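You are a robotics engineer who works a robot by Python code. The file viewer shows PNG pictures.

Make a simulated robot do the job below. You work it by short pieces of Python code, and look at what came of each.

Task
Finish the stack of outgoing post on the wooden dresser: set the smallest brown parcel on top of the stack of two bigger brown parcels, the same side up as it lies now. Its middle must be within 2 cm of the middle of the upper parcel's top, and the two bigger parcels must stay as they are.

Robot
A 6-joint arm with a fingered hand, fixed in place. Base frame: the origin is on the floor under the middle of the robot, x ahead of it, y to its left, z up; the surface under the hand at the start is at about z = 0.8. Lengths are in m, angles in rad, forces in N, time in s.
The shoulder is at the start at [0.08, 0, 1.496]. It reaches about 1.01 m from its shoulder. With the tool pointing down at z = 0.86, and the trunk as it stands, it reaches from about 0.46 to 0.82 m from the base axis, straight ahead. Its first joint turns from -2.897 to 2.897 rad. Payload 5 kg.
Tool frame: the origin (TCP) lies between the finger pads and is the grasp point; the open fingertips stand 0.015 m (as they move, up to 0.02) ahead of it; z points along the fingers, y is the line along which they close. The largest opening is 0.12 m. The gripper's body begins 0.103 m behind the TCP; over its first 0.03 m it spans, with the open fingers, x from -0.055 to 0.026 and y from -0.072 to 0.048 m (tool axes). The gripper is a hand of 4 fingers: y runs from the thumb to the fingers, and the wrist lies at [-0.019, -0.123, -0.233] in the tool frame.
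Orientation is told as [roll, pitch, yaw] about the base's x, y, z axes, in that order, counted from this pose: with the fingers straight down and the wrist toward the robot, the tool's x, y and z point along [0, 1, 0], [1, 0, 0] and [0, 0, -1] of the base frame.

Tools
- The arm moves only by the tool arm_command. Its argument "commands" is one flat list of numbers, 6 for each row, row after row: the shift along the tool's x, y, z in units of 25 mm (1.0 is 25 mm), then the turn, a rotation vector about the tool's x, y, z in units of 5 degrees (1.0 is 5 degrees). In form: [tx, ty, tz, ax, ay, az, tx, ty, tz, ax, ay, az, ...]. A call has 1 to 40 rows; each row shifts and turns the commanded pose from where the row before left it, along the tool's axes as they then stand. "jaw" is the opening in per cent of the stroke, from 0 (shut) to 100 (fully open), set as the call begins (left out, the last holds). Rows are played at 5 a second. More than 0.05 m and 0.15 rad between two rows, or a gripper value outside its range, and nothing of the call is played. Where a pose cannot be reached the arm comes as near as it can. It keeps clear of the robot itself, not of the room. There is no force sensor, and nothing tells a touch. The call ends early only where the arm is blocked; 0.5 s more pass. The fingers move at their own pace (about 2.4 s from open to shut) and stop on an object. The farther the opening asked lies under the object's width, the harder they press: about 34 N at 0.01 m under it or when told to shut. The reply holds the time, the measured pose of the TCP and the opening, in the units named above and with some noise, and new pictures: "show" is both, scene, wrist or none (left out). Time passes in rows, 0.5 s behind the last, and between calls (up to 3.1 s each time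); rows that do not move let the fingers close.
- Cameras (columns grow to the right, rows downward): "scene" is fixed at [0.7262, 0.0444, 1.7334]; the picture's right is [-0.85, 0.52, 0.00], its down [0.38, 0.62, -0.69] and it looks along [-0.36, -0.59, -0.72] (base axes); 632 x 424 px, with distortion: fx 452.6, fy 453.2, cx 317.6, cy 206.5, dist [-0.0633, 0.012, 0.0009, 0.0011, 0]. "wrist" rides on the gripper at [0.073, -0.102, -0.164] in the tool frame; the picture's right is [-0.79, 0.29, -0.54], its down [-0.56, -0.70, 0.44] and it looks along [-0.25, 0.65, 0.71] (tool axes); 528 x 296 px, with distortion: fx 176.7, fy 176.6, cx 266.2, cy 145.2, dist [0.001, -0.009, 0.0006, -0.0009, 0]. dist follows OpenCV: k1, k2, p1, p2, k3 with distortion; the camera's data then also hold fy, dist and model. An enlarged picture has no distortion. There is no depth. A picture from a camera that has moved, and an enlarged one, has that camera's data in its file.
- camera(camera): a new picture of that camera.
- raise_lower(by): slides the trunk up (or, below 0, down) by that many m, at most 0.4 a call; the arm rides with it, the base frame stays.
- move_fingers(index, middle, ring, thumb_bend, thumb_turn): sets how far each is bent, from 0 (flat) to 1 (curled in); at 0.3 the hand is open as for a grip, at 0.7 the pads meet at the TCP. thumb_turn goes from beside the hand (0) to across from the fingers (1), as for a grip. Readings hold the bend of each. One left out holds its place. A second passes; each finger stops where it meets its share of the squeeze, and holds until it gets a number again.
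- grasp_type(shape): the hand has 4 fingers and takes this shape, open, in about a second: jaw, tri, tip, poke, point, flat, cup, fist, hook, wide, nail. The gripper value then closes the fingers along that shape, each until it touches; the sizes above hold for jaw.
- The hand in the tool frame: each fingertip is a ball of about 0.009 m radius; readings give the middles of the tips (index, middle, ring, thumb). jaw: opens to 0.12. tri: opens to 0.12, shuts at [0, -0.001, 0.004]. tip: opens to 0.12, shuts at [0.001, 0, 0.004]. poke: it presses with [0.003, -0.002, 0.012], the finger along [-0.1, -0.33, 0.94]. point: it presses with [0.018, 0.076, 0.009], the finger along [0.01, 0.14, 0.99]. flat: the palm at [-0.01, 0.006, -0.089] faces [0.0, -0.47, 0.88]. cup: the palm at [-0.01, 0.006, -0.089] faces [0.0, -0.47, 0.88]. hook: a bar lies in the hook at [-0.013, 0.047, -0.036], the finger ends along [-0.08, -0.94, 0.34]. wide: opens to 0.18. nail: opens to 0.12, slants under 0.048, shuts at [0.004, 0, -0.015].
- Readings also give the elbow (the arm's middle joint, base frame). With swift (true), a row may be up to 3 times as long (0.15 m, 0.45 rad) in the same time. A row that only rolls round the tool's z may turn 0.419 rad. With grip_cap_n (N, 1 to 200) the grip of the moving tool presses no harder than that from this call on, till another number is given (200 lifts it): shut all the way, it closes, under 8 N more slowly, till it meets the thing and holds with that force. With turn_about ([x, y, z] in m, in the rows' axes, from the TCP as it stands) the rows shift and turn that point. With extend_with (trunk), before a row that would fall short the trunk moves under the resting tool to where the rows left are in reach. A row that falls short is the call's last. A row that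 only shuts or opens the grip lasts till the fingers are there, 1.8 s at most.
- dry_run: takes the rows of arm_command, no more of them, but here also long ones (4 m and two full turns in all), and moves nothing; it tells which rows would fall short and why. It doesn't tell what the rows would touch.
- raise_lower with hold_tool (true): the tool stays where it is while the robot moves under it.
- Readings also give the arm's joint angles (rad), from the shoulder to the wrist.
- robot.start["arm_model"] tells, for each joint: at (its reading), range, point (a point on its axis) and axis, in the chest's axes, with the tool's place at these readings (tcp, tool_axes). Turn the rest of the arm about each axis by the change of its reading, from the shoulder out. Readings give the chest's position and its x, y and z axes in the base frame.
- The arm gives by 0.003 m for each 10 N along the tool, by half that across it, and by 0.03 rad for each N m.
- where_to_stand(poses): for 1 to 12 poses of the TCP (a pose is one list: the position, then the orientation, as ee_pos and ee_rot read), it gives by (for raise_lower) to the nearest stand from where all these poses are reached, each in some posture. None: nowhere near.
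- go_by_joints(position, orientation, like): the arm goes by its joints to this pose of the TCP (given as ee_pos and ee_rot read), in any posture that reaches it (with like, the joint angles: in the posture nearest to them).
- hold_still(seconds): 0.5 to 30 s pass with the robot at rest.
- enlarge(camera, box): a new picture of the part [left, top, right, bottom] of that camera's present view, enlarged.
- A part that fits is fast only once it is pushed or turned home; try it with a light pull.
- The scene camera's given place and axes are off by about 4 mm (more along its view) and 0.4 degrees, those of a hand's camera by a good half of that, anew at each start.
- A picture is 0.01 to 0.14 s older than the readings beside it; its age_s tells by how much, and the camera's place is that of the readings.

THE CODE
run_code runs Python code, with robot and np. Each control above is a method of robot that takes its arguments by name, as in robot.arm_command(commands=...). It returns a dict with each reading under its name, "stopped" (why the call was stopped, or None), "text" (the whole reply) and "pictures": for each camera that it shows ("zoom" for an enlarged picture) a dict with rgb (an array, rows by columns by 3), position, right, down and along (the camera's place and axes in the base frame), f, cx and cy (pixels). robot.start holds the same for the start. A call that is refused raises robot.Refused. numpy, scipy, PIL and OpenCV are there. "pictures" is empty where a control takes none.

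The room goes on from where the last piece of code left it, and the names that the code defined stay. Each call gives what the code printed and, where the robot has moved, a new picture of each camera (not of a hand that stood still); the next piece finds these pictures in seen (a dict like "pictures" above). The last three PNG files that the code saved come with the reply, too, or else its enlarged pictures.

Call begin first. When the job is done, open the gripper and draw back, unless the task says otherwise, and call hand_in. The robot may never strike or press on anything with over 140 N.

Request:
begin()

```text
The code runs in /workdir/runs/start0.
t: 0.0
ee_pos: [0.1835, -0.6907, 1.2517]
ee_rot: [-0.001, 0.001, -0.001]
gripper_width: 0.1197
shape: jaw
bend: [0.3, 0.3, 0.3, 0.3, 0.97]
fingertips: [[0.0076, 0.068, 0.0038], [-0.0143, 0.0698, 0.005], [-0.0362, 0.0686, -0.0004], [0.0004, -0.0693, 0.0021]]
joint angles: [1.597, 1.159, 0.0, 0.871, 0.703, -1.948, -1.302]
elbow: [0.07, -0.3871, 1.3678]
trunk travel left (down, up): [-0.775, 0.065]
chest position: [-0.0005, -0.0016, 1.4952]
chest axes: [[1.0, 0.0, 0.0], [0.0, 1.0, 0.0003], [0.0, -0.0003, 1.0]]
at 0 s; pictures: scene, wrist
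```

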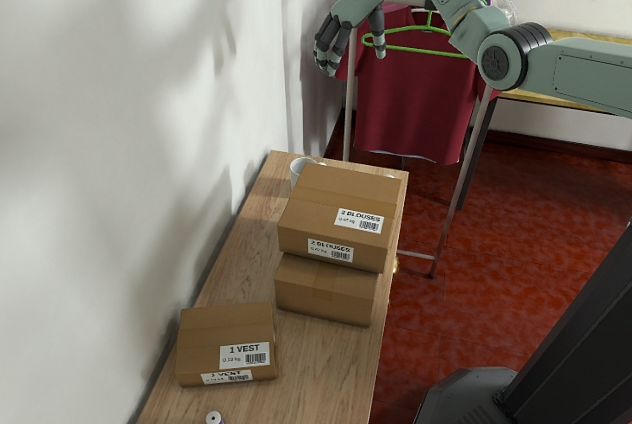

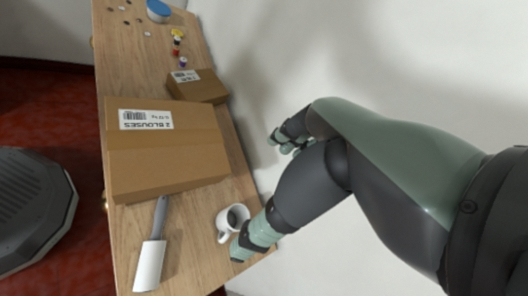

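```python
import json
s=robot.start
for k,v in s.items():
    if k=='pictures':
        for c,p in v.items():
            print(c,{a:(b if a!='rgb' else b.shape) for a,b in p.items()})
    else: print(k,v)
from PIL import Image
def sv(p,name,sc=2):
    im=Image.fromarray(np.asarray(p['rgb']).astype('uint8'))
    im.resize((int(im.width*sc),int(im.height*sc)),Image.LANCZOS).save(name)
sv(s['pictures']['scene'],'s0.png',2)
sv(s['pictures']['wrist'],'w0.png',3)
```

```text
stopped None
text t: 0.0
ee_pos: [0.1835, -0.6907, 1.2517]
ee_rot: [-0.001, 0.001, -0.001]
gripper_width: 0.1197
shape: jaw
bend: [0.3, 0.3, 0.3, 0.3, 0.97]
fingertips: [[0.0076, 0.068, 0.0038], [-0.0143, 0.0698, 0.005], [-0.0362, 0.0686, -0.0004], [0.0004, -0.0693, 0.0021]]
joint angles: [1.597, 1.159, 0.0, 0.871, 0.703, -1.948, -1.302]
elbow: [0.07, -0.3871, 1.3678]
trunk travel left (down, up): [-0.775, 0.065]
chest position: [-0.0005, -0.0016, 1.4952]
chest axes: [[1.0, 0.0, 0.0], [0.0, 1.0, 0.0003], [0.0, -0.0003, 1.0]]
t 0.0
ee_pos [0.1835, -0.6907, 1.2517]
ee_rot [-0.001, 0.001, -0.001]
gripper_width 0.1197
shape jaw
bend [0.3, 0.3, 0.3, 0.3, 0.97]
fingertips [[0.0076, 0.068, 0.0038], [-0.0143, 0.0698, 0.005], [-0.0362, 0.0686, -0.0004], [0.0004, -0.0693, 0.0021]]
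joint angles [1.597, 1.159, 0.0, 0.871, 0.703, -1.948, -1.302]
elbow [0.07, -0.3871, 1.3678]
trunk travel left (down, up) [-0.775, 0.065]
chest position [-0.0005, -0.0016, 1.4952]
chest axes [[1.0, 0.0, 0.0], [0.0, 1.0, 0.0003], [0.0, -0.0003, 1.0]]
scene {'position': array([0.7262, 0.0444, 1.7334]), 'right': array([-0.8541,  0.5202,  0.    ]), 'down': array([ 0.3763,  0.6178, -0.6905]), 'along': array([-0.3592, -0.5897, -0.7234]), 'f': 452.6, 'cx': 317.6, 'cy': 206.5, 'fy': 453.2, 'dist': array([-0.0633,  0.012 ,  0.0009,  0.0011,  0.    ]), 'model': 'radial', 'age_s': 0.114, 'rgb': (424, 632, 3)}
wrist {'position': array([ 0.0824, -0.6185,  1.4156]), 'right': array([ 0.2873, -0.7888,  0.5434]), 'down': array([-0.6992, -0.5604, -0.444 ]), 'along': array([ 0.6547, -0.2523, -0.7125]), 'f': 176.7, 'cx': 266.2, 'cy': 145.2, 'fy': 176.6, 'dist': array([ 0.001 , -0.009 ,  0.0006, -0.0009,  0.    ]), 'model': 'radial', 'age_s': 0.104, 'rgb': (296, 528, 3)}
arm_model {'at': [1.59733, 1.15942, 0.0, 0.87057, 0.70372, -1.94779, -1.30114], 'range': [[-2.86234, 2.86234], [-1.15192, 2.16421], [0.0, 0.0], [0.03491, 2.56563], [-2.86234, 2.86234], [-2.00713, 2.00713], [-3.00197, 3.00197]], 'point': [[0.0799, 0.0004, 0.1051], [0.0799, 0.0004, 0.0001], [0.077, -0.1115, -0.0487], [0.0697, -0.3881, -0.1272], [0.0666, -0.5027, -0.1136], [0.0611, -0.7098, -0.0112], [0.1033, -0.7098, -0.0671]], 'axis': [[0.0, -0.0003, -1.0], [-0.9996, 0.0265, 0.0], [0.0, 0.0, 0.0], [-0.9996, 0.0265, 0.0], [-0.0237, -0.896, 0.4434], [-0.7697, -0.2666, -0.58], [0.6019, -0.0003, -0.7986]], 'slides': [False, False, False, False, False, False, False], 'tcp': [0.1841, -0.6904, -0.2441], 'tool_axes': [[-0.0001, 1.0, -0.0004], [1.0, 0.0001, 0.0001], [0.0001, -0.0004, -1.0]]}
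at 0 s; pictures: s0.png, w0.png
```

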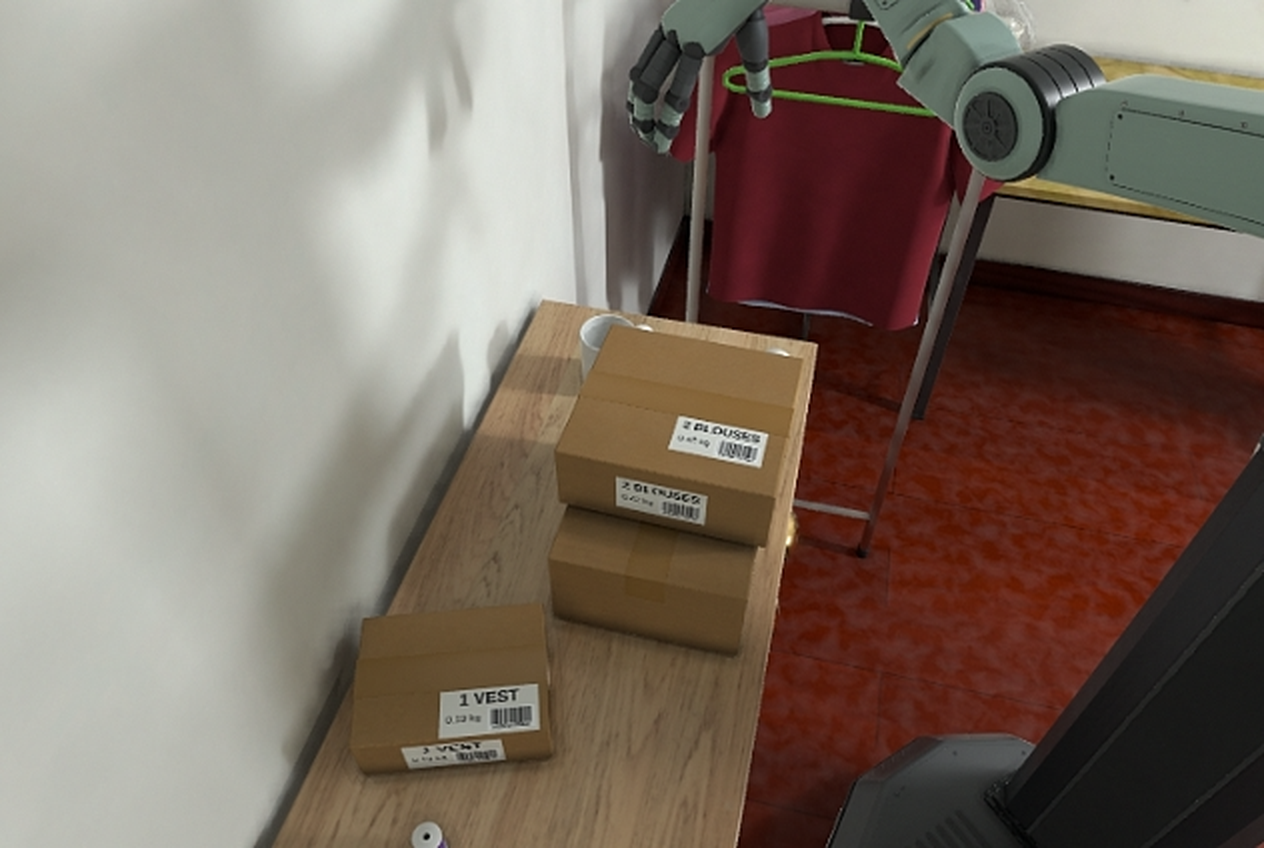

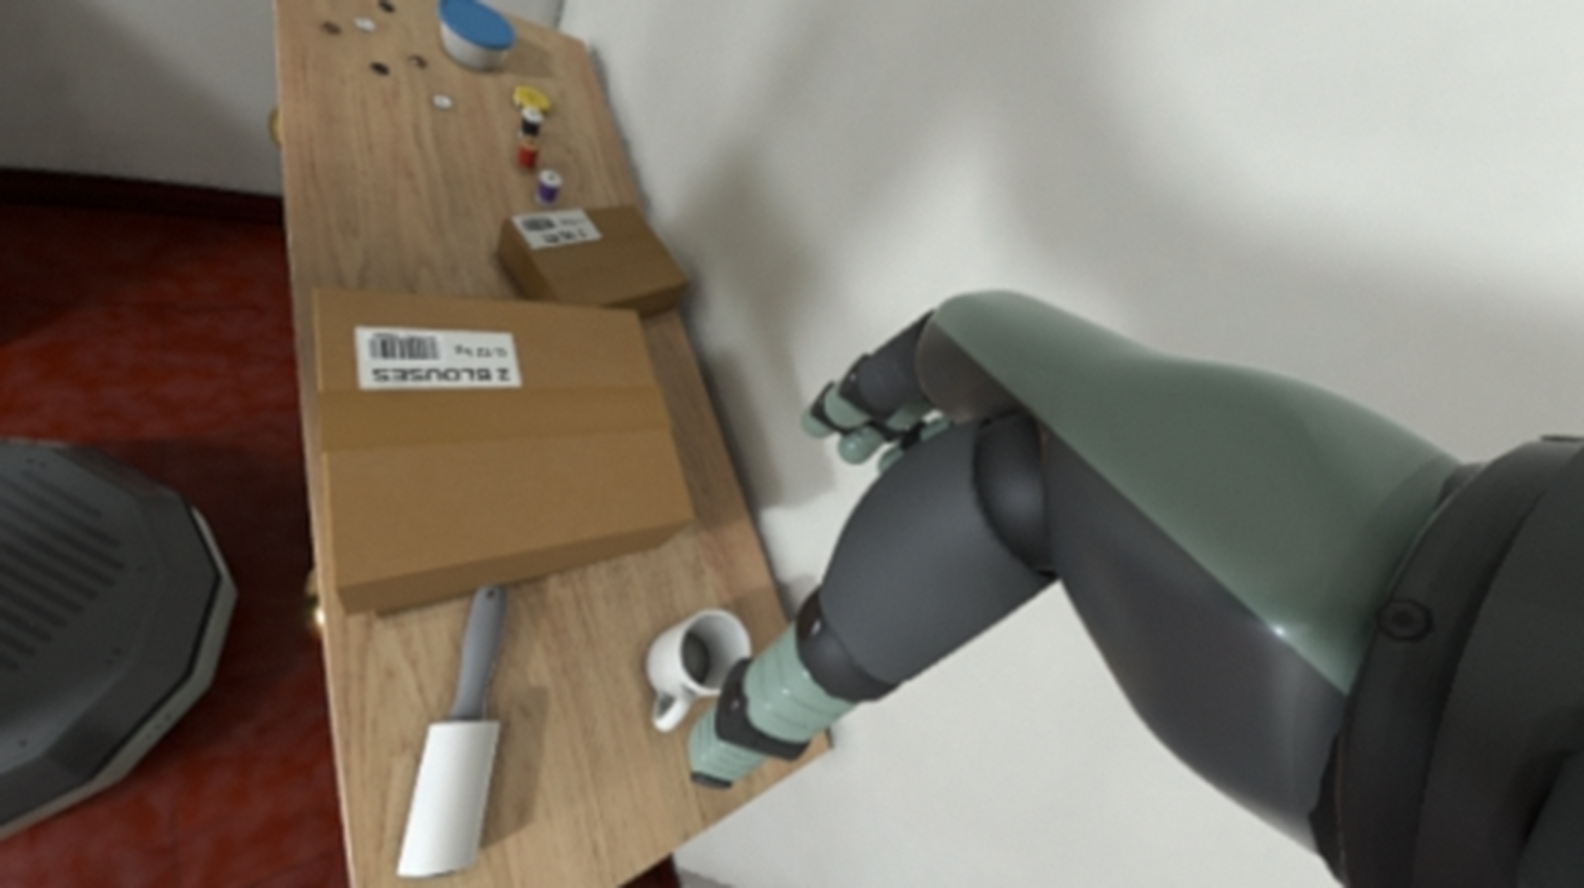

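```python
import cv2
from scipy.spatial.transform import Rotation as R
def ray(p,uv):
    K=np.array([[p['f'],0,p['cx']],[0,p.get('fy',p['f']),p['cy']],[0,0,1.]])
    d=np.array(p.get('dist',np.zeros(5)),float)
    x=cv2.undistortPoints(np.array([[uv]],float),K,d)[0,0]
    v=x[0]*np.array(p['right'])+x[1]*np.array(p['down'])+np.array(p['along'])
    return np.array(p['position']),v/np.linalg.norm(v)
def onz(p,uv,z):
    o,v=ray(p,uv); return o+v*(z-o[2])/v[2]
def proj(p,X):
    X=np.atleast_2d(X)-np.array(p['position'])
    c=np.stack([X@p['right'],X@p['down'],X@p['along']],1)
    K=np.array([[p['f'],0,p['cx']],[0,p.get('fy',p['f']),p['cy']],[0,0,1.]])
    d=np.array(p.get('dist',np.zeros(5)),float)
    return cv2.projectPoints(c,np.zeros(3),np.zeros(3),K,d)[0][:,0]
def tri(*obs):
    A=np.zeros((3,3));b=np.zeros(3)
    rs=[ray(p,uv) for p,uv in obs]
    for o,v in rs:
        M=np.eye(3)-np.outer(v,v);A+=M;b+=M@o
    X=np.linalg.solve(A,b)
    return X,[round(float(np.linalg.norm(np.cross(X-o,v))),4) for o,v in rs]
np.set_printoptions(precision=4,suppress=True)
z1=robot.enlarge(camera='scene',box=[160,285,300,400])['pictures']['zoom']
z2=robot.enlarge(camera='scene',box=[255,145,425,335])['pictures']['zoom']
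z3=robot.enlarge(camera='wrist',box=[90,55,250,215])['pictures']['zoom']
for z in (z1,z2,z3): print({a:(b if a!='rgb' else b.shape) for a,b in z.items()})
sv(z1,'z1.png',1.5);sv(z2,'z2.png',1.5);sv(z3,'z3.png',1.5)
```

```text
{'position': array([0.7262, 0.0444, 1.7334]), 'right': array([-0.8541,  0.5202,  0.    ]), 'down': array([ 0.3763,  0.6178, -0.6905]), 'along': array([-0.3592, -0.5897, -0.7234]), 'f': 1612.0, 'cx': 633.7, 'cy': -279.6, 'age_s': 0.114, 'rgb': (421, 632, 3)}
{'position': array([0.7262, 0.0444, 1.7334]), 'right': array([-0.8541,  0.5202,  0.    ]), 'down': array([ 0.3763,  0.6178, -0.6905]), 'along': array([-0.3592, -0.5897, -0.7234]), 'f': 998.9, 'cx': 266.0, 'cy': 136.1, 'age_s': 0.114, 'rgb': (421, 632, 3)}
{'position': array([ 0.0824, -0.6185,  1.4156]), 'right': array([ 0.2873, -0.7888,  0.5434]), 'down': array([-0.6992, -0.5604, -0.444 ]), 'along': array([ 0.6547, -0.2523, -0.7125]), 'f': 323.2, 'cx': 441.7, 'cy': 167.4, 'age_s': 0.104, 'rgb': (296, 528, 3)}
at 0 s; pictures: z1.png, z2.png, z3.png
```

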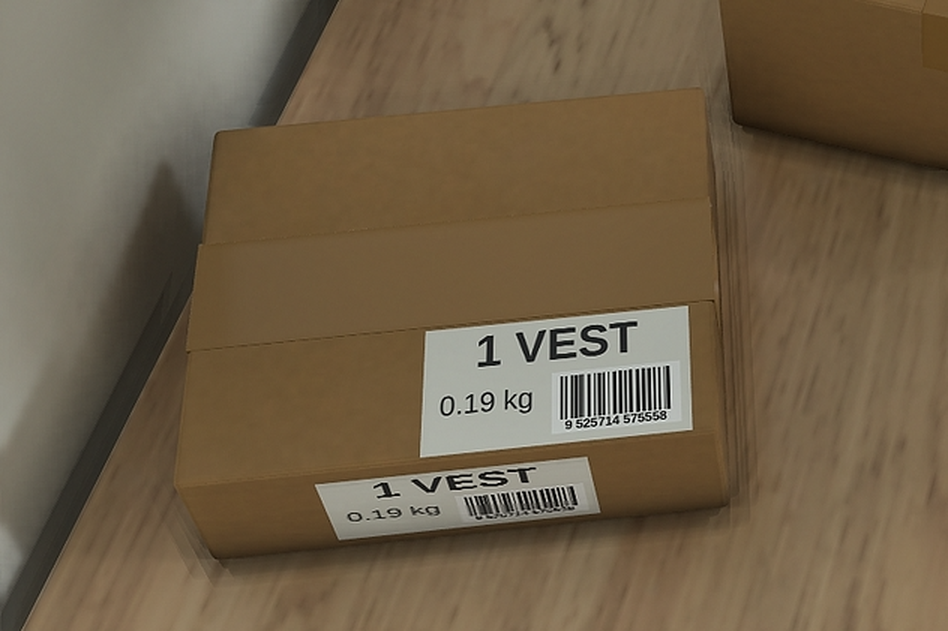

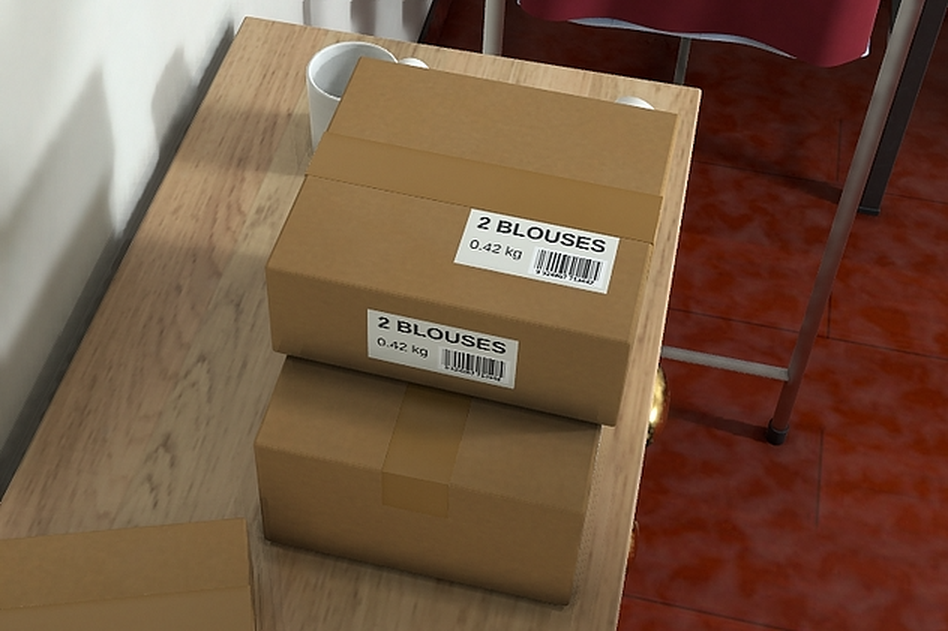

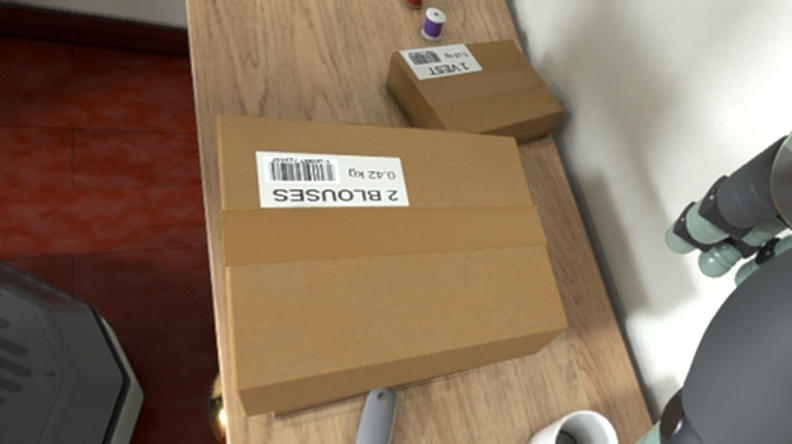

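```python
def u(x,y,s=1.5): return ((x+.5)/s-.5,(y+.5)/s-.5)
# upper parcel top corners
P={}
P['U_nl']=tri((z2,u(267,266)),(z3,u(516,138)))
P['U_nr']=tri((z2,u(630,341)),(z3,u(218,116)))
P['U_fr']=tri((z2,u(677,113)),(z3,u(238,389)))
P['U_fl']=tri((z2,u(360,57)),(z3,u(567,326)))
P['S_nl']=tri((z1,u(175,485)),(z3,u(515,40)))
P['S_nr']=tri((z1,u(722,434)),(z3,u(393,52)))
P['S_fl']=tri((z1,u(216,132)),(z3,u(562,108)))
P['Ulab1']=tri((z2,u(455,262)),(z3,u(401,158)))
P['Ulab2']=tri((z2,u(607,293)),(z3,u(256,151)))
P['Ulab3']=tri((z2,u(620,238)),(z3,u(260,208)))
P['Ulab4']=tri((z2,u(471,208)),(z3,u(409,206)))
P['Slab1']=tri((z1,u(420,457)),(z3,u(464,44)))
P['Slab2']=tri((z1,u(693,429)),(z3,u(400,51)))
P['Slab3']=tri((z1,u(688,306)),(z3,u(419,79)))
P['Slab4']=tri((z1,u(426,331)),(z3,u(482,70)))
S0=s['pictures']['scene'];W0=s['pictures']['wrist']
P['dresser_far_l']=tri((z2,u(245,16)),(W0,u(831,742,3)))
for k,v in P.items(): print(k,v)
for z in (0.8,0.79):
  print('z',z)
  for n,p,uv in [('Sb_nl',z1,u(215,558)),('Sb_nr',z1,u(729,505)),('Lb_nl',z2,u(265,540)),('Lb_nr',z2,u(568,605)),('dr_fl',z2,u(245,16)),('dr_fr',z2,u(701,89)),('dr_nr',z2,u(617,630)),('dr_nl',z1,u(22,630)),('dr_l2',z1,u(340,0))]:
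    print(n,onz(p,uv,z))
```

```text
U_nl (array([ 0.4676, -0.5528,  1.0037]), [0.0046, 0.0046])
U_nr (array([ 0.3036, -0.3784,  1.0026]), [0.0022, 0.0022])
U_fr (array([ 0.1457, -0.5287,  0.9998]), [0.002, 0.002])
U_fl (array([ 0.3091, -0.7014,  1.0007]), [0.003, 0.003])
S_nl (array([ 0.7789, -0.4273,  0.8636]), [0.0062, 0.0062])
S_nr (array([ 0.598 , -0.3385,  0.8628]), [0.0047, 0.0047])
S_fl (array([ 0.7138, -0.5556,  0.8666]), [0.0025, 0.0025])
Ulab1 (array([ 0.3624, -0.4902,  1.0047]), [0.0039, 0.0039])
Ulab2 (array([ 0.2937, -0.4161,  1.0047]), [0.0025, 0.0025])
Ulab3 (array([ 0.2565, -0.4507,  1.0029]), [0.0021, 0.0021])
Ulab4 (array([ 0.3259, -0.5248,  1.0038]), [0.0027, 0.0027])
Slab1 (array([ 0.6966, -0.3869,  0.865 ]), [0.0034, 0.0034])
Slab2 (array([ 0.606 , -0.3441,  0.8649]), [0.0038, 0.0038])
Slab3 (array([ 0.5846, -0.3882,  0.865 ]), [0.0028, 0.0028])
Slab4 (array([ 0.6749, -0.4317,  0.8646]), [0.0029, 0.0029])
dresser_far_l (array([ 0.2574, -1.025 ,  0.7955]), [0.0053, 0.0053])
z 0.8
Sb_nl [ 0.7753 -0.4196  0.8   ]
Sb_nr [ 0.5966 -0.335   0.8   ]
Lb_nl [ 0.5153 -0.4849  0.8   ]
Lb_nr [ 0.3615 -0.3318  0.8   ]
dr_fl [ 0.2591 -1.0127  0.8   ]
dr_fr [-0.054  -0.6972  0.8   ]
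dr_nr [ 0.3441 -0.2993  0.8   ]
dr_nl [ 0.8468 -0.4314  0.8   ]
dr_l2 [ 0.6396 -0.6354  0.8   ]
z 0.79
Sb_nl [ 0.7759 -0.4246  0.79  ]
Sb_nr [ 0.5953 -0.3391  0.79  ]
Lb_nl [ 0.513  -0.4906  0.79  ]
Lb_nr [ 0.3576 -0.3358  0.79  ]
dr_fl [ 0.2541 -1.024   0.79  ]
dr_fr [-0.0623 -0.7052  0.79  ]
dr_nr [ 0.34  -0.303  0.79 ]
dr_nl [ 0.8481 -0.4365  0.79  ]
dr_l2 [ 0.6387 -0.6427  0.79  ]
at 0 s; pictures: none, as the robot has not moved
```

```python
R0=np.array([[0,1,0],[1,0,0],[0,0,-1.]]).T
def Rm(rpy): return R.from_euler('xyz',rpy).as_matrix()@R0
def rpy_of(M): return R.from_matrix(M@R0.T).as_euler('xyz')
def rows_to(p0,M0,p1,M1,step=0.02,astep=0.08,n=None):
    p0=np.array(p0,float);p1=np.array(p1,float)
    rv=R.from_matrix(M0.T@M1).as_rotvec()
    if n is None: n=max(1,int(np.ceil(max(np.linalg.norm(p1-p0)/step,np.linalg.norm(rv)/astep))))
    rows=[];M=M0.copy()
    for i in range(n):
        d=M.T@((p1-p0)/n)
        rows.append(list(d/0.025)+list(rv/n/np.radians(5)))
        M=M@R.from_rotvec(rv/n).as_matrix()
    return rows
def flat(rows): return [float(x) for r in rows for x in r]
print('spool',tri((S0,(213.5,417)),(z3,u(435,15))))
Sc=(P['S_nr'][0]+P['S_fl'][0])/2; Uc=np.mean([P[k][0] for k in ('U_nl','U_nr','U_fr','U_fl')],0)
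print(Sc,Uc)
for yaw in (-2.04,1.10):
    print(yaw,robot.where_to_stand(poses=[[0.656,-0.447,0.83,0,0,yaw],[0.656,-0.447,1.12,0,0,yaw]])['text'])
    for y2 in (yaw,yaw-0.3,yaw+0.3):
        print('  ',y2,robot.where_to_stand(poses=[[0.656,-0.447,0.83,0,0,yaw],[0.656,-0.447,1.12,0,0,yaw],[0.3065,-0.54,1.03,0,0,y2],[0.3065,-0.54,1.15,0,0,y2]])['text'])
rows=rows_to(s['ee_pos'],Rm(s['ee_rot']),[0.55,-0.40,1.2],Rm([0,0,-2.04]),step=0.04,astep=0.1)
print(len(rows),robot.dry_run(commands=flat(rows))['text'])
```

```text
spool (array([ 0.7431, -0.316 ,  0.8372]), [0.0019, 0.0019])
[ 0.6559 -0.4471  0.8647] [ 0.3065 -0.5403  1.0017]
-2.04 by: None
   -2.04 by: None
   -2.34 by: None
   -1.74 by: None
1.1 by: None
   1.1 by: None
   0.8 by: None
   1.4000000000000001 by: None
21 would fall short: row 18, 19, 20, 21 (row 18: joint 5 at its end (1 is at the shoulder); short by 0.022 m and 0.087 rad; no clear posture reaches the last pose from here; it does with the tool turned by [-0.122, -0.227, 0.0] rad about the base axes; with extend_with the robot looks for a place from which the rows are in reach)
fingertips at the last pose, as now bent (base frame): [[0.527, -0.464, 1.196], [0.507, -0.455, 1.195], [0.487, -0.445, 1.2], [0.581, -0.338, 1.198]]
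at 0 s; pictures: scene, wrist
```

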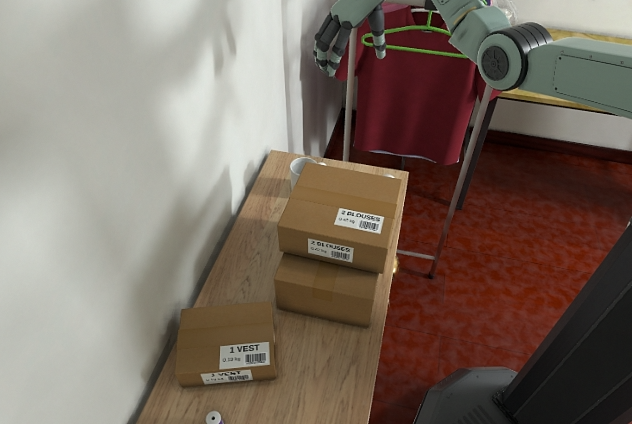

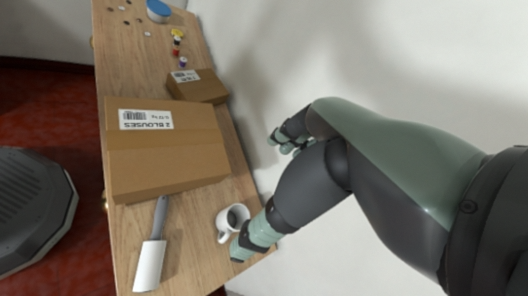

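```python
am=s['arm_model']
q0=np.array(am['at']);pts=np.array(am['point']);axs=np.array(am['axis']);rng=np.array(am['range'])
tcp0=np.array(am['tcp']);TA=np.array(am['tool_axes']).T
def fk(q,h=1.4952,all=False):
    Rr=np.eye(3);t=np.zeros(3);J=[];A=[]
    for i in range(7):
        J.append(Rr@pts[i]+t+[0,0,h]);A.append(Rr@axs[i])
        if np.linalg.norm(axs[i])<.5: continue
        Ri=R.from_rotvec(axs[i]/np.linalg.norm(axs[i])*(q[i]-q0[i])).as_matrix()
        t=t+Rr@(pts[i]-Ri@pts[i]);Rr=Rr@Ri
    p=Rr@tcp0+t+[0,0,h];M=Rr@TA
    return (p,M,np.array(J),np.array(A)) if all else (p,M)
from scipy.optimize import least_squares
idx=[0,1,3,4,5,6]
def ik(p,M,h,qi):
    def mk(x):
        q=np.zeros(7);q[idx]=x;return q
    def f(x):
        a,B=fk(mk(x),h)
        return np.r_[a-p,0.3*R.from_matrix(B@M.T).as_rotvec()]
    x0=np.clip(np.array(qi)[idx],rng[idx,0]+1e-4,rng[idx,1]-1e-4)
    r=least_squares(f,x0,bounds=(rng[idx,0],rng[idx,1]),max_nfev=60)
    return mk(r.x),float(np.linalg.norm(r.fun))
def ikall(p,M,h,n=12):
    out=[];g=np.random.default_rng(0)
    for k in range(n):
        qi=q0 if k==0 else rng[:,0]+(rng[:,1]-rng[:,0])*g.random(7)
        q,e=ik(np.array(p),M,h,qi)
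        if e<1e-3 and not any(np.abs(q-o).max()<.05 for o in out): out.append(q)
    return out
print(fk(q0,all=True))
for yaw in (-2.04,1.10):
  for h in (1.5,1.4,1.3,1.2,1.1,1.0):
    print(yaw,h,[np.round(q,2).tolist() for q in ikall([0.656,-0.447,0.83],Rm([0,0,yaw]),h,8)])
for yaw in (-2.04,1.10,-0.47,2.67):
    print(yaw,robot.where_to_stand(poses=[[0.656,-0.447,0.83,0,0,yaw]])['text'])
```

```text
(array([ 0.1841, -0.6904,  1.2511]), array([[-0.0001,  1.    ,  0.0001],
       [ 1.    ,  0.0001, -0.0004],
       [-0.0004,  0.0001, -1.    ]]), array([[ 0.0799,  0.0004,  1.6003],
       [ 0.0799,  0.0004,  1.4953],
       [ 0.077 , -0.1115,  1.4465],
       [ 0.0697, -0.3881,  1.368 ],
       [ 0.0666, -0.5027,  1.3816],
       [ 0.0611, -0.7098,  1.484 ],
       [ 0.1033, -0.7098,  1.4281]]), array([[ 0.    , -0.0003, -1.    ],
       [-0.9996,  0.0265,  0.    ],
       [ 0.    ,  0.    ,  0.    ],
       [-0.9996,  0.0265,  0.    ],
       [-0.0237, -0.896 ,  0.4434],
       [-0.7697, -0.2666, -0.58  ],
       [ 0.6019, -0.0003, -0.7986]]))
-2.04 1.5 []
-2.04 1.4 []
-2.04 1.3 [[0.49, 0.97, 0.0, 0.61, -0.65, -1.56, 1.55], [0.49, 0.97, 0.0, 0.61, 2.5, 1.56, -1.59]]
-2.04 1.2 [[0.49, 0.98, 0.0, 0.87, -0.66, -1.78, 1.38], [0.49, 0.98, 0.0, 0.87, 2.48, 1.78, -1.76]]
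-2.04 1.1 [[0.49, 1.08, 0.0, 0.97, -0.7, -1.93, 1.25], [0.49, 1.08, 0.0, 0.97, 2.44, 1.93, -1.89]]
-2.04 1.0 []
1.1 1.5 []
1.1 1.4 []
1.1 1.3 []
1.1 1.2 []
1.1 1.1 []
1.1 1.0 []
-2.04 by: -0.4
1.1 by: None
-0.47 by: -0.4
2.67 by: None
at 0 s; pictures: scene, wrist
```

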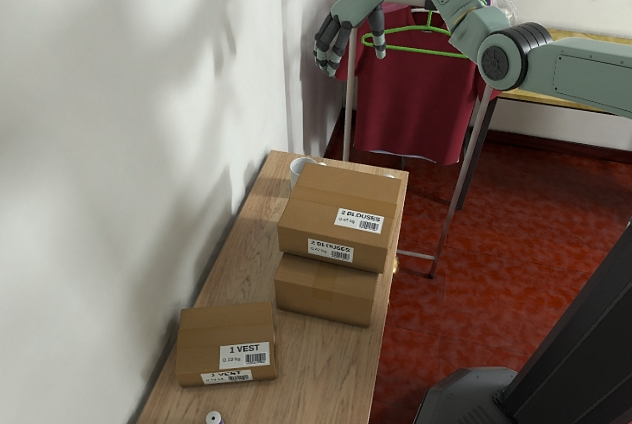

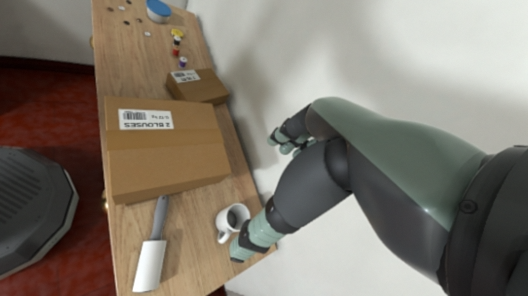

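```python
qg=np.array([0.49,0.97,0,0.61,-0.65,-1.56,1.55])
def show(p,rpy,h,qi=qg):
    q,e=ik(np.array(p),Rm(rpy),h,qi);_,_,J,A=fk(q,h,True)
    print(p,np.round(rpy,2),h,'q',np.round(q,2),'err %.4f'%e,'elbow',J[3].round(2),'wrist',J[5].round(2));return q
for h in (1.34,1.3,1.25,1.2): show([0.656,-0.447,0.83],[0,0,-2.04],h)
for z in (1.0,1.05,1.1,1.15,1.2): show([0.656,-0.447,z],[0,0,-2.04],1.495)
for yaw in (-0.8,-1.2,-1.6,-2.04,-2.4):
    for z in (1.03,1.12):
        show([0.3065,-0.54,z],[0,0,yaw],1.55)
```

```text
[0.656, -0.447, 0.83] [ 0.    0.   -2.04] 1.34 q [ 0.49  1.05  0.    0.31 -0.66 -1.39  1.68] err 0.0000 elbow [ 0.41 -0.18  1.17] wrist [ 0.69 -0.33  1.06]
[0.656, -0.447, 0.83] [ 0.    0.   -2.04] 1.3 q [ 0.49  0.97  0.    0.61 -0.65 -1.56  1.55] err 0.0000 elbow [ 0.39 -0.17  1.1 ] wrist [ 0.69 -0.33  1.06]
[0.656, -0.447, 0.83] [ 0.    0.   -2.04] 1.25 q [ 0.49  0.96  0.    0.77 -0.65 -1.68  1.46] err 0.0000 elbow [ 0.39 -0.17  1.05] wrist [ 0.69 -0.33  1.06]
[0.656, -0.447, 0.83] [ 0.    0.   -2.04] 1.2 q [ 0.49  0.98  0.    0.87 -0.66 -1.78  1.38] err 0.0000 elbow [ 0.4  -0.17  1.01] wrist [ 0.69 -0.33  1.06]
[0.656, -0.447, 1.0] [ 0.    0.   -2.04] 1.495 q [ 0.49  1.    0.    0.47 -0.65 -1.48  1.62] err 0.0000 elbow [ 0.4  -0.17  1.31] wrist [ 0.69 -0.33  1.23]
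[0.656, -0.447, 1.05] [ 0.    0.   -2.04] 1.495 q [ 0.49  0.96  0.    0.7  -0.65 -1.63  1.5 ] err 0.0000 elbow [ 0.39 -0.17  1.29] wrist [ 0.69 -0.33  1.28]
[0.656, -0.447, 1.1] [ 0.    0.   -2.04] 1.495 q [ 0.49  0.97  0.    0.83 -0.66 -1.74  1.42] err 0.0000 elbow [ 0.39 -0.17  1.3 ] wrist [ 0.69 -0.33  1.33]
[0.656, -0.447, 1.15] [ 0.    0.   -2.04] 1.495 q [ 0.49  1.    0.    0.91 -0.67 -1.82  1.35] err 0.0000 elbow [ 0.4  -0.17  1.31] wrist [ 0.69 -0.33  1.38]
[0.656, -0.447, 1.2] [ 0.    0.   -2.04] 1.495 q [ 0.49  1.05  0.    0.96 -0.69 -1.9   1.28] err 0.0000 elbow [ 0.41 -0.18  1.33] wrist [ 0.69 -0.33  1.43]
[0.3065, -0.54, 1.03] [ 0.   0.  -0.8] 1.55 q [ 1.3   0.29  0.    1.67  0.3  -1.38 -0.47] err 0.0000 elbow [ 0.12 -0.15  1.17] wrist [ 0.21 -0.47  1.26]
[0.3065, -0.54, 1.12] [ 0.   0.  -0.8] 1.55 q [ 1.3   0.37  0.    1.82  0.3  -1.61 -0.4 ] err 0.0000 elbow [ 0.13 -0.18  1.19] wrist [ 0.21 -0.47  1.35]
[0.3065, -0.54, 1.03] [ 0.   0.  -1.2] 1.55 q [ 1.21  0.24  0.    1.73  0.01 -1.33 -0.01] err 0.0000 elbow [ 0.13 -0.13  1.16] wrist [ 0.24 -0.43  1.26]
[0.3065, -0.54, 1.12] [ 0.   0.  -1.2] 1.55 q [ 1.21  0.33  0.    1.89  0.01 -1.58 -0.01] err 0.0000 elbow [ 0.14 -0.16  1.18] wrist [ 0.24 -0.43  1.35]
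[0.3065, -0.54, 1.03] [ 0.   0.  -1.6] 1.55 q [ 1.1   0.25  0.    1.72 -0.3  -1.4   0.46] err 0.0000 elbow [ 0.14 -0.12  1.17] wrist [ 0.29 -0.42  1.26]
[0.3065, -0.54, 1.12] [ 0.   0.  -1.6] 1.55 q [ 1.1   0.34  0.    1.88 -0.29 -1.63  0.39] err 0.0000 elbow [ 0.16 -0.15  1.18] wrist [ 0.29 -0.42  1.35]
[0.3065, -0.54, 1.03] [ 0.    0.   -2.04] 1.55 q [ 1.01  0.33  0.    1.61 -0.54 -1.57  0.93] err 0.0000 elbow [ 0.17 -0.14  1.18] wrist [ 0.34 -0.42  1.26]
[0.3065, -0.54, 1.12] [ 0.    0.   -2.04] 1.55 q [ 1.01  0.41  0.    1.77 -0.55 -1.77  0.8 ] err 0.0000 elbow [ 0.18 -0.17  1.19] wrist [ 0.34 -0.42  1.35]
[0.3065, -0.54, 1.03] [ 0.   0.  -2.4] 1.55 q [ 0.97  0.42  0.    1.46 -0.65 -1.74  1.27] err 0.0000 elbow [ 0.19 -0.17  1.19] wrist [ 0.38 -0.44  1.26]
[0.3065, -0.54, 1.12] [ 0.   0.  -2.4] 1.55 q [ 0.97  0.49  0.    1.62 -0.69 -1.92  1.12] err 0.0000 elbow [ 0.21 -0.19  1.21] wrist [ 0.38 -0.44  1.35]
at 0 s; pictures: none, as the robot has not moved
```

```python
last={'r':s}
def rep(r):
    last['r']=r
    print({k:r[k] for k in ('t','ee_pos','ee_rot','gripper_width','bend','joint angles','elbow','chest position','stopped') if k in r}); return r
def cur():
    r=last['r'];return np.array(r['ee_pos']),Rm(r['ee_rot'])
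def path_rows(wps,step=0.02,astep=0.08):
    p,M=cur();rows=[]
    for w,rpy in wps:
        M1=Rm(rpy);rows+=rows_to(p,M,w,M1,step,astep);p,M=np.array(w),M1
    return rows
def go(wps,step=0.02,astep=0.08,**kw):
    rows=path_rows(wps,step,astep)
    assert len(rows)<=40,len(rows)
    d=robot.dry_run(commands=flat(rows))['text']
    if 'would fall short' in d and not d.startswith('no'):
        print('DRY:',d);return None
    return rep(robot.arm_command(commands=flat(rows),**kw))
r=rep(robot.grasp_type(shape='wide'));print(r['text'])
rows=path_rows([([0.32,-0.55,1.17],[0,0,-1.1])])
print(len(rows),robot.dry_run(commands=flat(rows))['text'])
```

```text
{'t': 0.9, 'ee_pos': [0.1834, -0.6907, 1.2518], 'ee_rot': [-0.001, 0.001, -0.001], 'gripper_width': 0.1783, 'bend': [0.14, 0.17, 0.14, 0.0, 1.0], 'joint angles': [1.597, 1.159, 0.0, 0.871, 0.703, -1.948, -1.302], 'elbow': [0.0741, -0.3871, 1.3692], 'chest position': [-0.0006, -0.0016, 1.4952], 'stopped': None}
t: 0.9
ee_pos: [0.1834, -0.6907, 1.2518]
ee_rot: [-0.001, 0.001, -0.001]
gripper_width: 0.1783
shape: wide
bend: [0.14, 0.17, 0.14, 0.0, 1.0]
fingertips: [[0.0075, 0.0976, -0.0195], [-0.0144, 0.0971, -0.0154], [-0.0358, 0.0974, -0.0211], [-0.0012, -0.1001, -0.0182]]
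joint angles: [1.597, 1.159, 0.0, 0.871, 0.703, -1.948, -1.302]
elbow: [0.0741, -0.3871, 1.3692]
trunk travel left (down, up): [-0.775, 0.065]
chest position: [-0.0006, -0.0016, 1.4952]
chest axes: [[1.0, 0.0, 0.0], [0.0, 1.0, 0.0003], [0.0, -0.0003, 1.0]]
14 every row is in reach
fingertips at the last pose, as now bent (base frame): [[0.372, -0.633, 1.189], [0.352, -0.643, 1.186], [0.333, -0.653, 1.191], [0.275, -0.461, 1.189]]
at 1 s; pictures: scene, wrist
```

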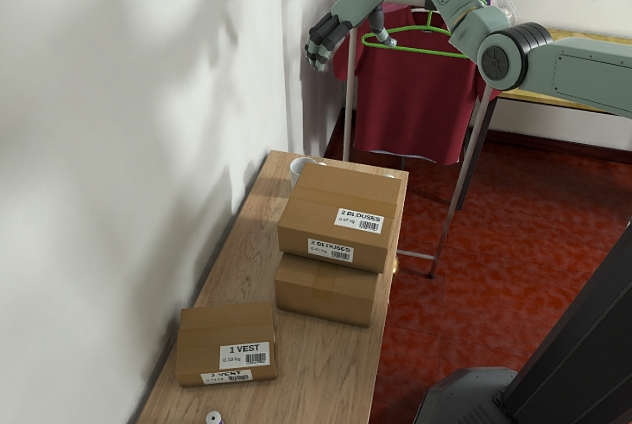

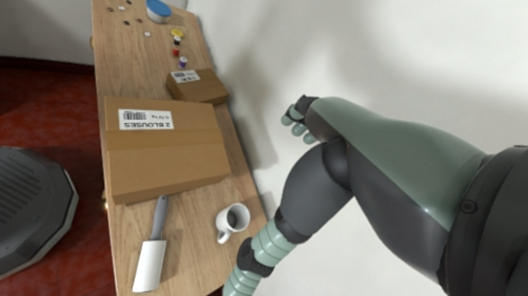

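```python
def go(wps,step=0.02,astep=0.08,**kw):
    rows=path_rows(wps,step,astep)
    assert len(rows)<=40,len(rows)
    d=robot.dry_run(commands=flat(rows))['text']
    if not d.startswith('every row is in reach'):
        print('DRY:',d);return None
    return rep(robot.arm_command(commands=flat(rows),**kw))
go([([0.32,-0.55,1.17],[0,0,-1.1])])
W1=robot.camera(camera='wrist')['pictures']['wrist'];sv(W1,'w1.png',3)
z4=robot.enlarge(camera='scene',box=[180,0,480,200])['pictures']['zoom'];sv(z4,'z4.png',2)
```

```text
{'t': 4.2, 'ee_pos': [0.3217, -0.5496, 1.1699], 'ee_rot': [0.004, 0.004, -1.1], 'gripper_width': 0.1797, 'bend': [0.14, 0.15, 0.12, 0.0, 1.0], 'joint angles': [1.215, 0.524, 0.0, 1.943, 0.075, -1.826, -0.072], 'elbow': [0.163, -0.2229, 1.1676], 'chest position': [-0.0003, -0.0011, 1.4952], 'stopped': None}
at 4 s; pictures: scene, wrist, w1.png, z4.png
```

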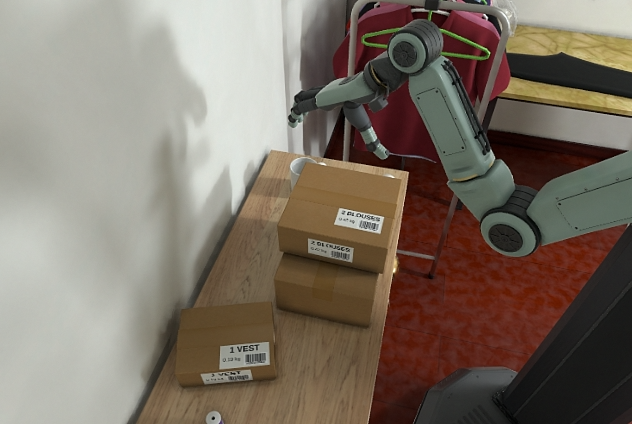

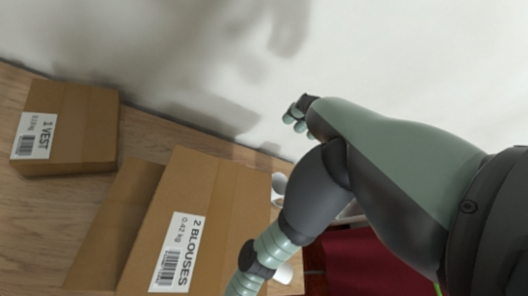

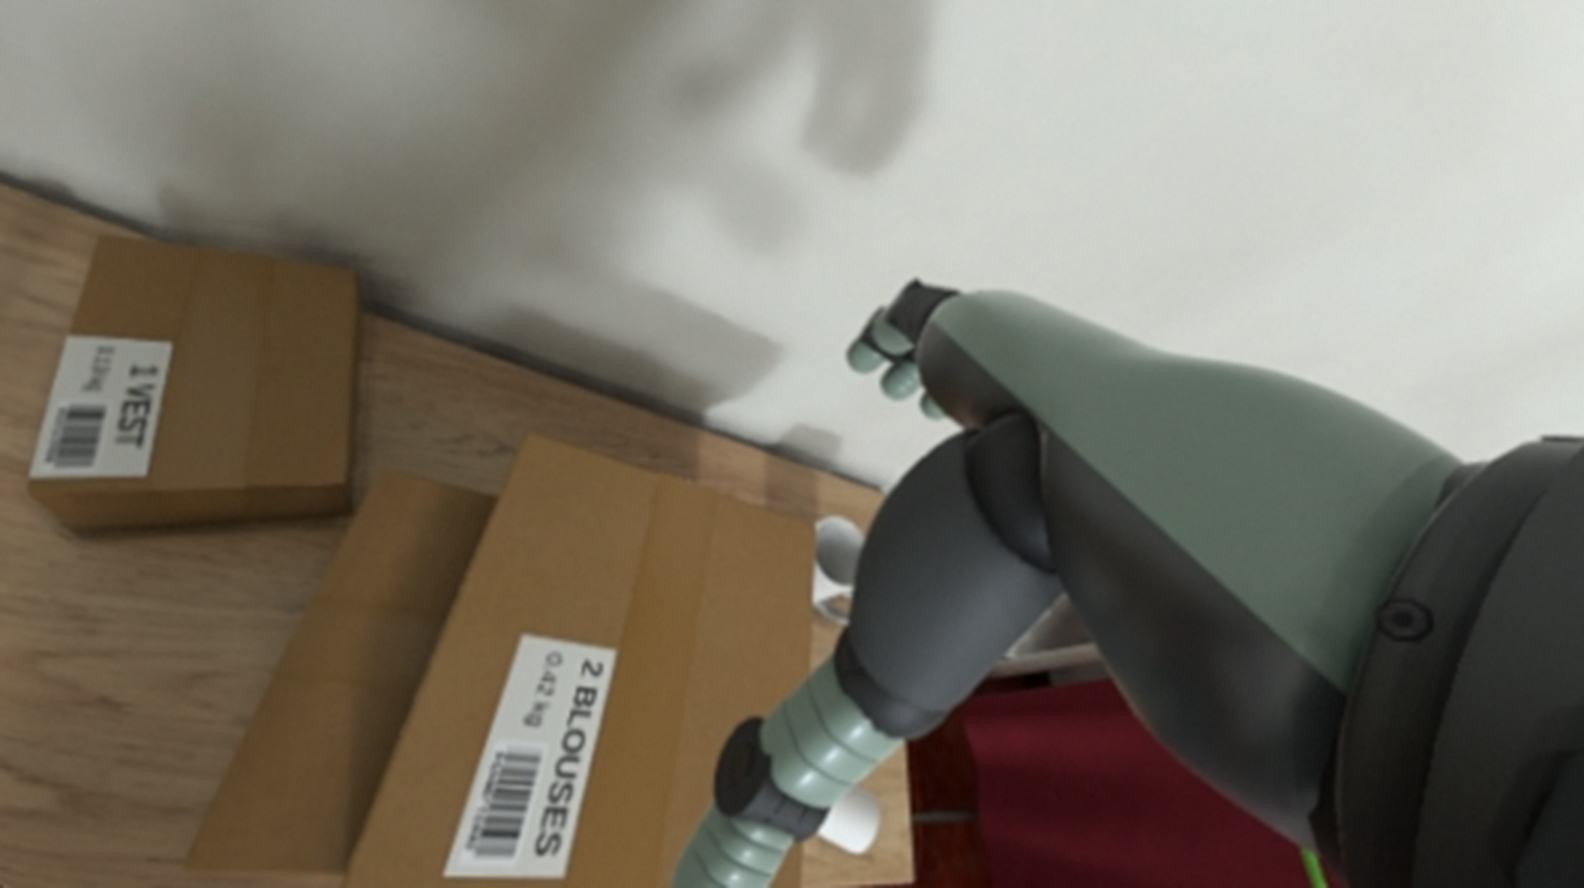

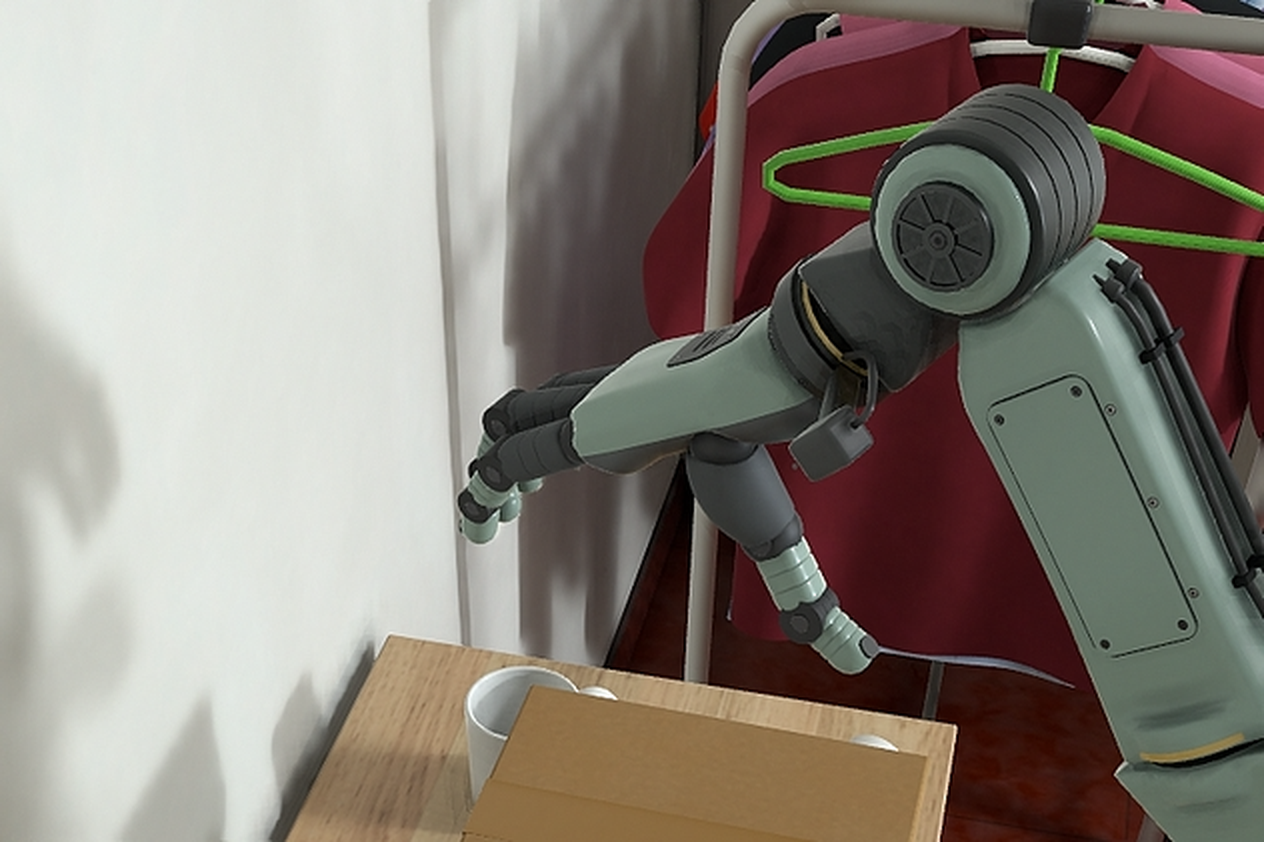

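```python
z5=robot.enlarge(camera='wrist',box=[0,65,140,190])['pictures']['zoom'];sv(z5,'z5.png',2.5)
z6=robot.enlarge(camera='wrist',box=[50,130,300,296])['pictures']['zoom'];sv(z6,'z6.png',2.5)
r=rep(robot.arm_command(commands=[0]*6*4,jaw=80));print(r['fingertips'])
z7=robot.enlarge(camera='scene',box=[270,50,420,180])['pictures']['zoom'];sv(z7,'z7.png',2)
p,M=cur()
print(proj(z7,p+np.array(r['fingertips'])@M.T)*2, proj(z7,p)*2)
```

```text
{'t': 6.3, 'ee_pos': [0.3214, -0.5499, 1.1697], 'ee_rot': [0.004, 0.002, -1.098], 'gripper_width': 0.1434, 'bend': [0.25, 0.25, 0.24, 0.0, 1.0], 'joint angles': [1.216, 0.525, 0.0, 1.941, 0.077, -1.826, -0.073], 'elbow': [0.1618, -0.2202, 1.1662], 'chest position': [-0.0006, -0.0015, 1.4952], 'stopped': None}
[[0.0079, 0.0814, -0.0039], [-0.0141, 0.0804, -0.002], [-0.036, 0.0814, -0.0063], [-0.0004, -0.0818, -0.005]]
[[339.2722 514.8698]
 [379.1337 485.887 ]
 [412.3256 440.3048]
 [809.2489 668.8457]] [[572.1119 594.3439]]
at 6 s; pictures: scene, wrist, z5.png, z6.png, z7.png
```

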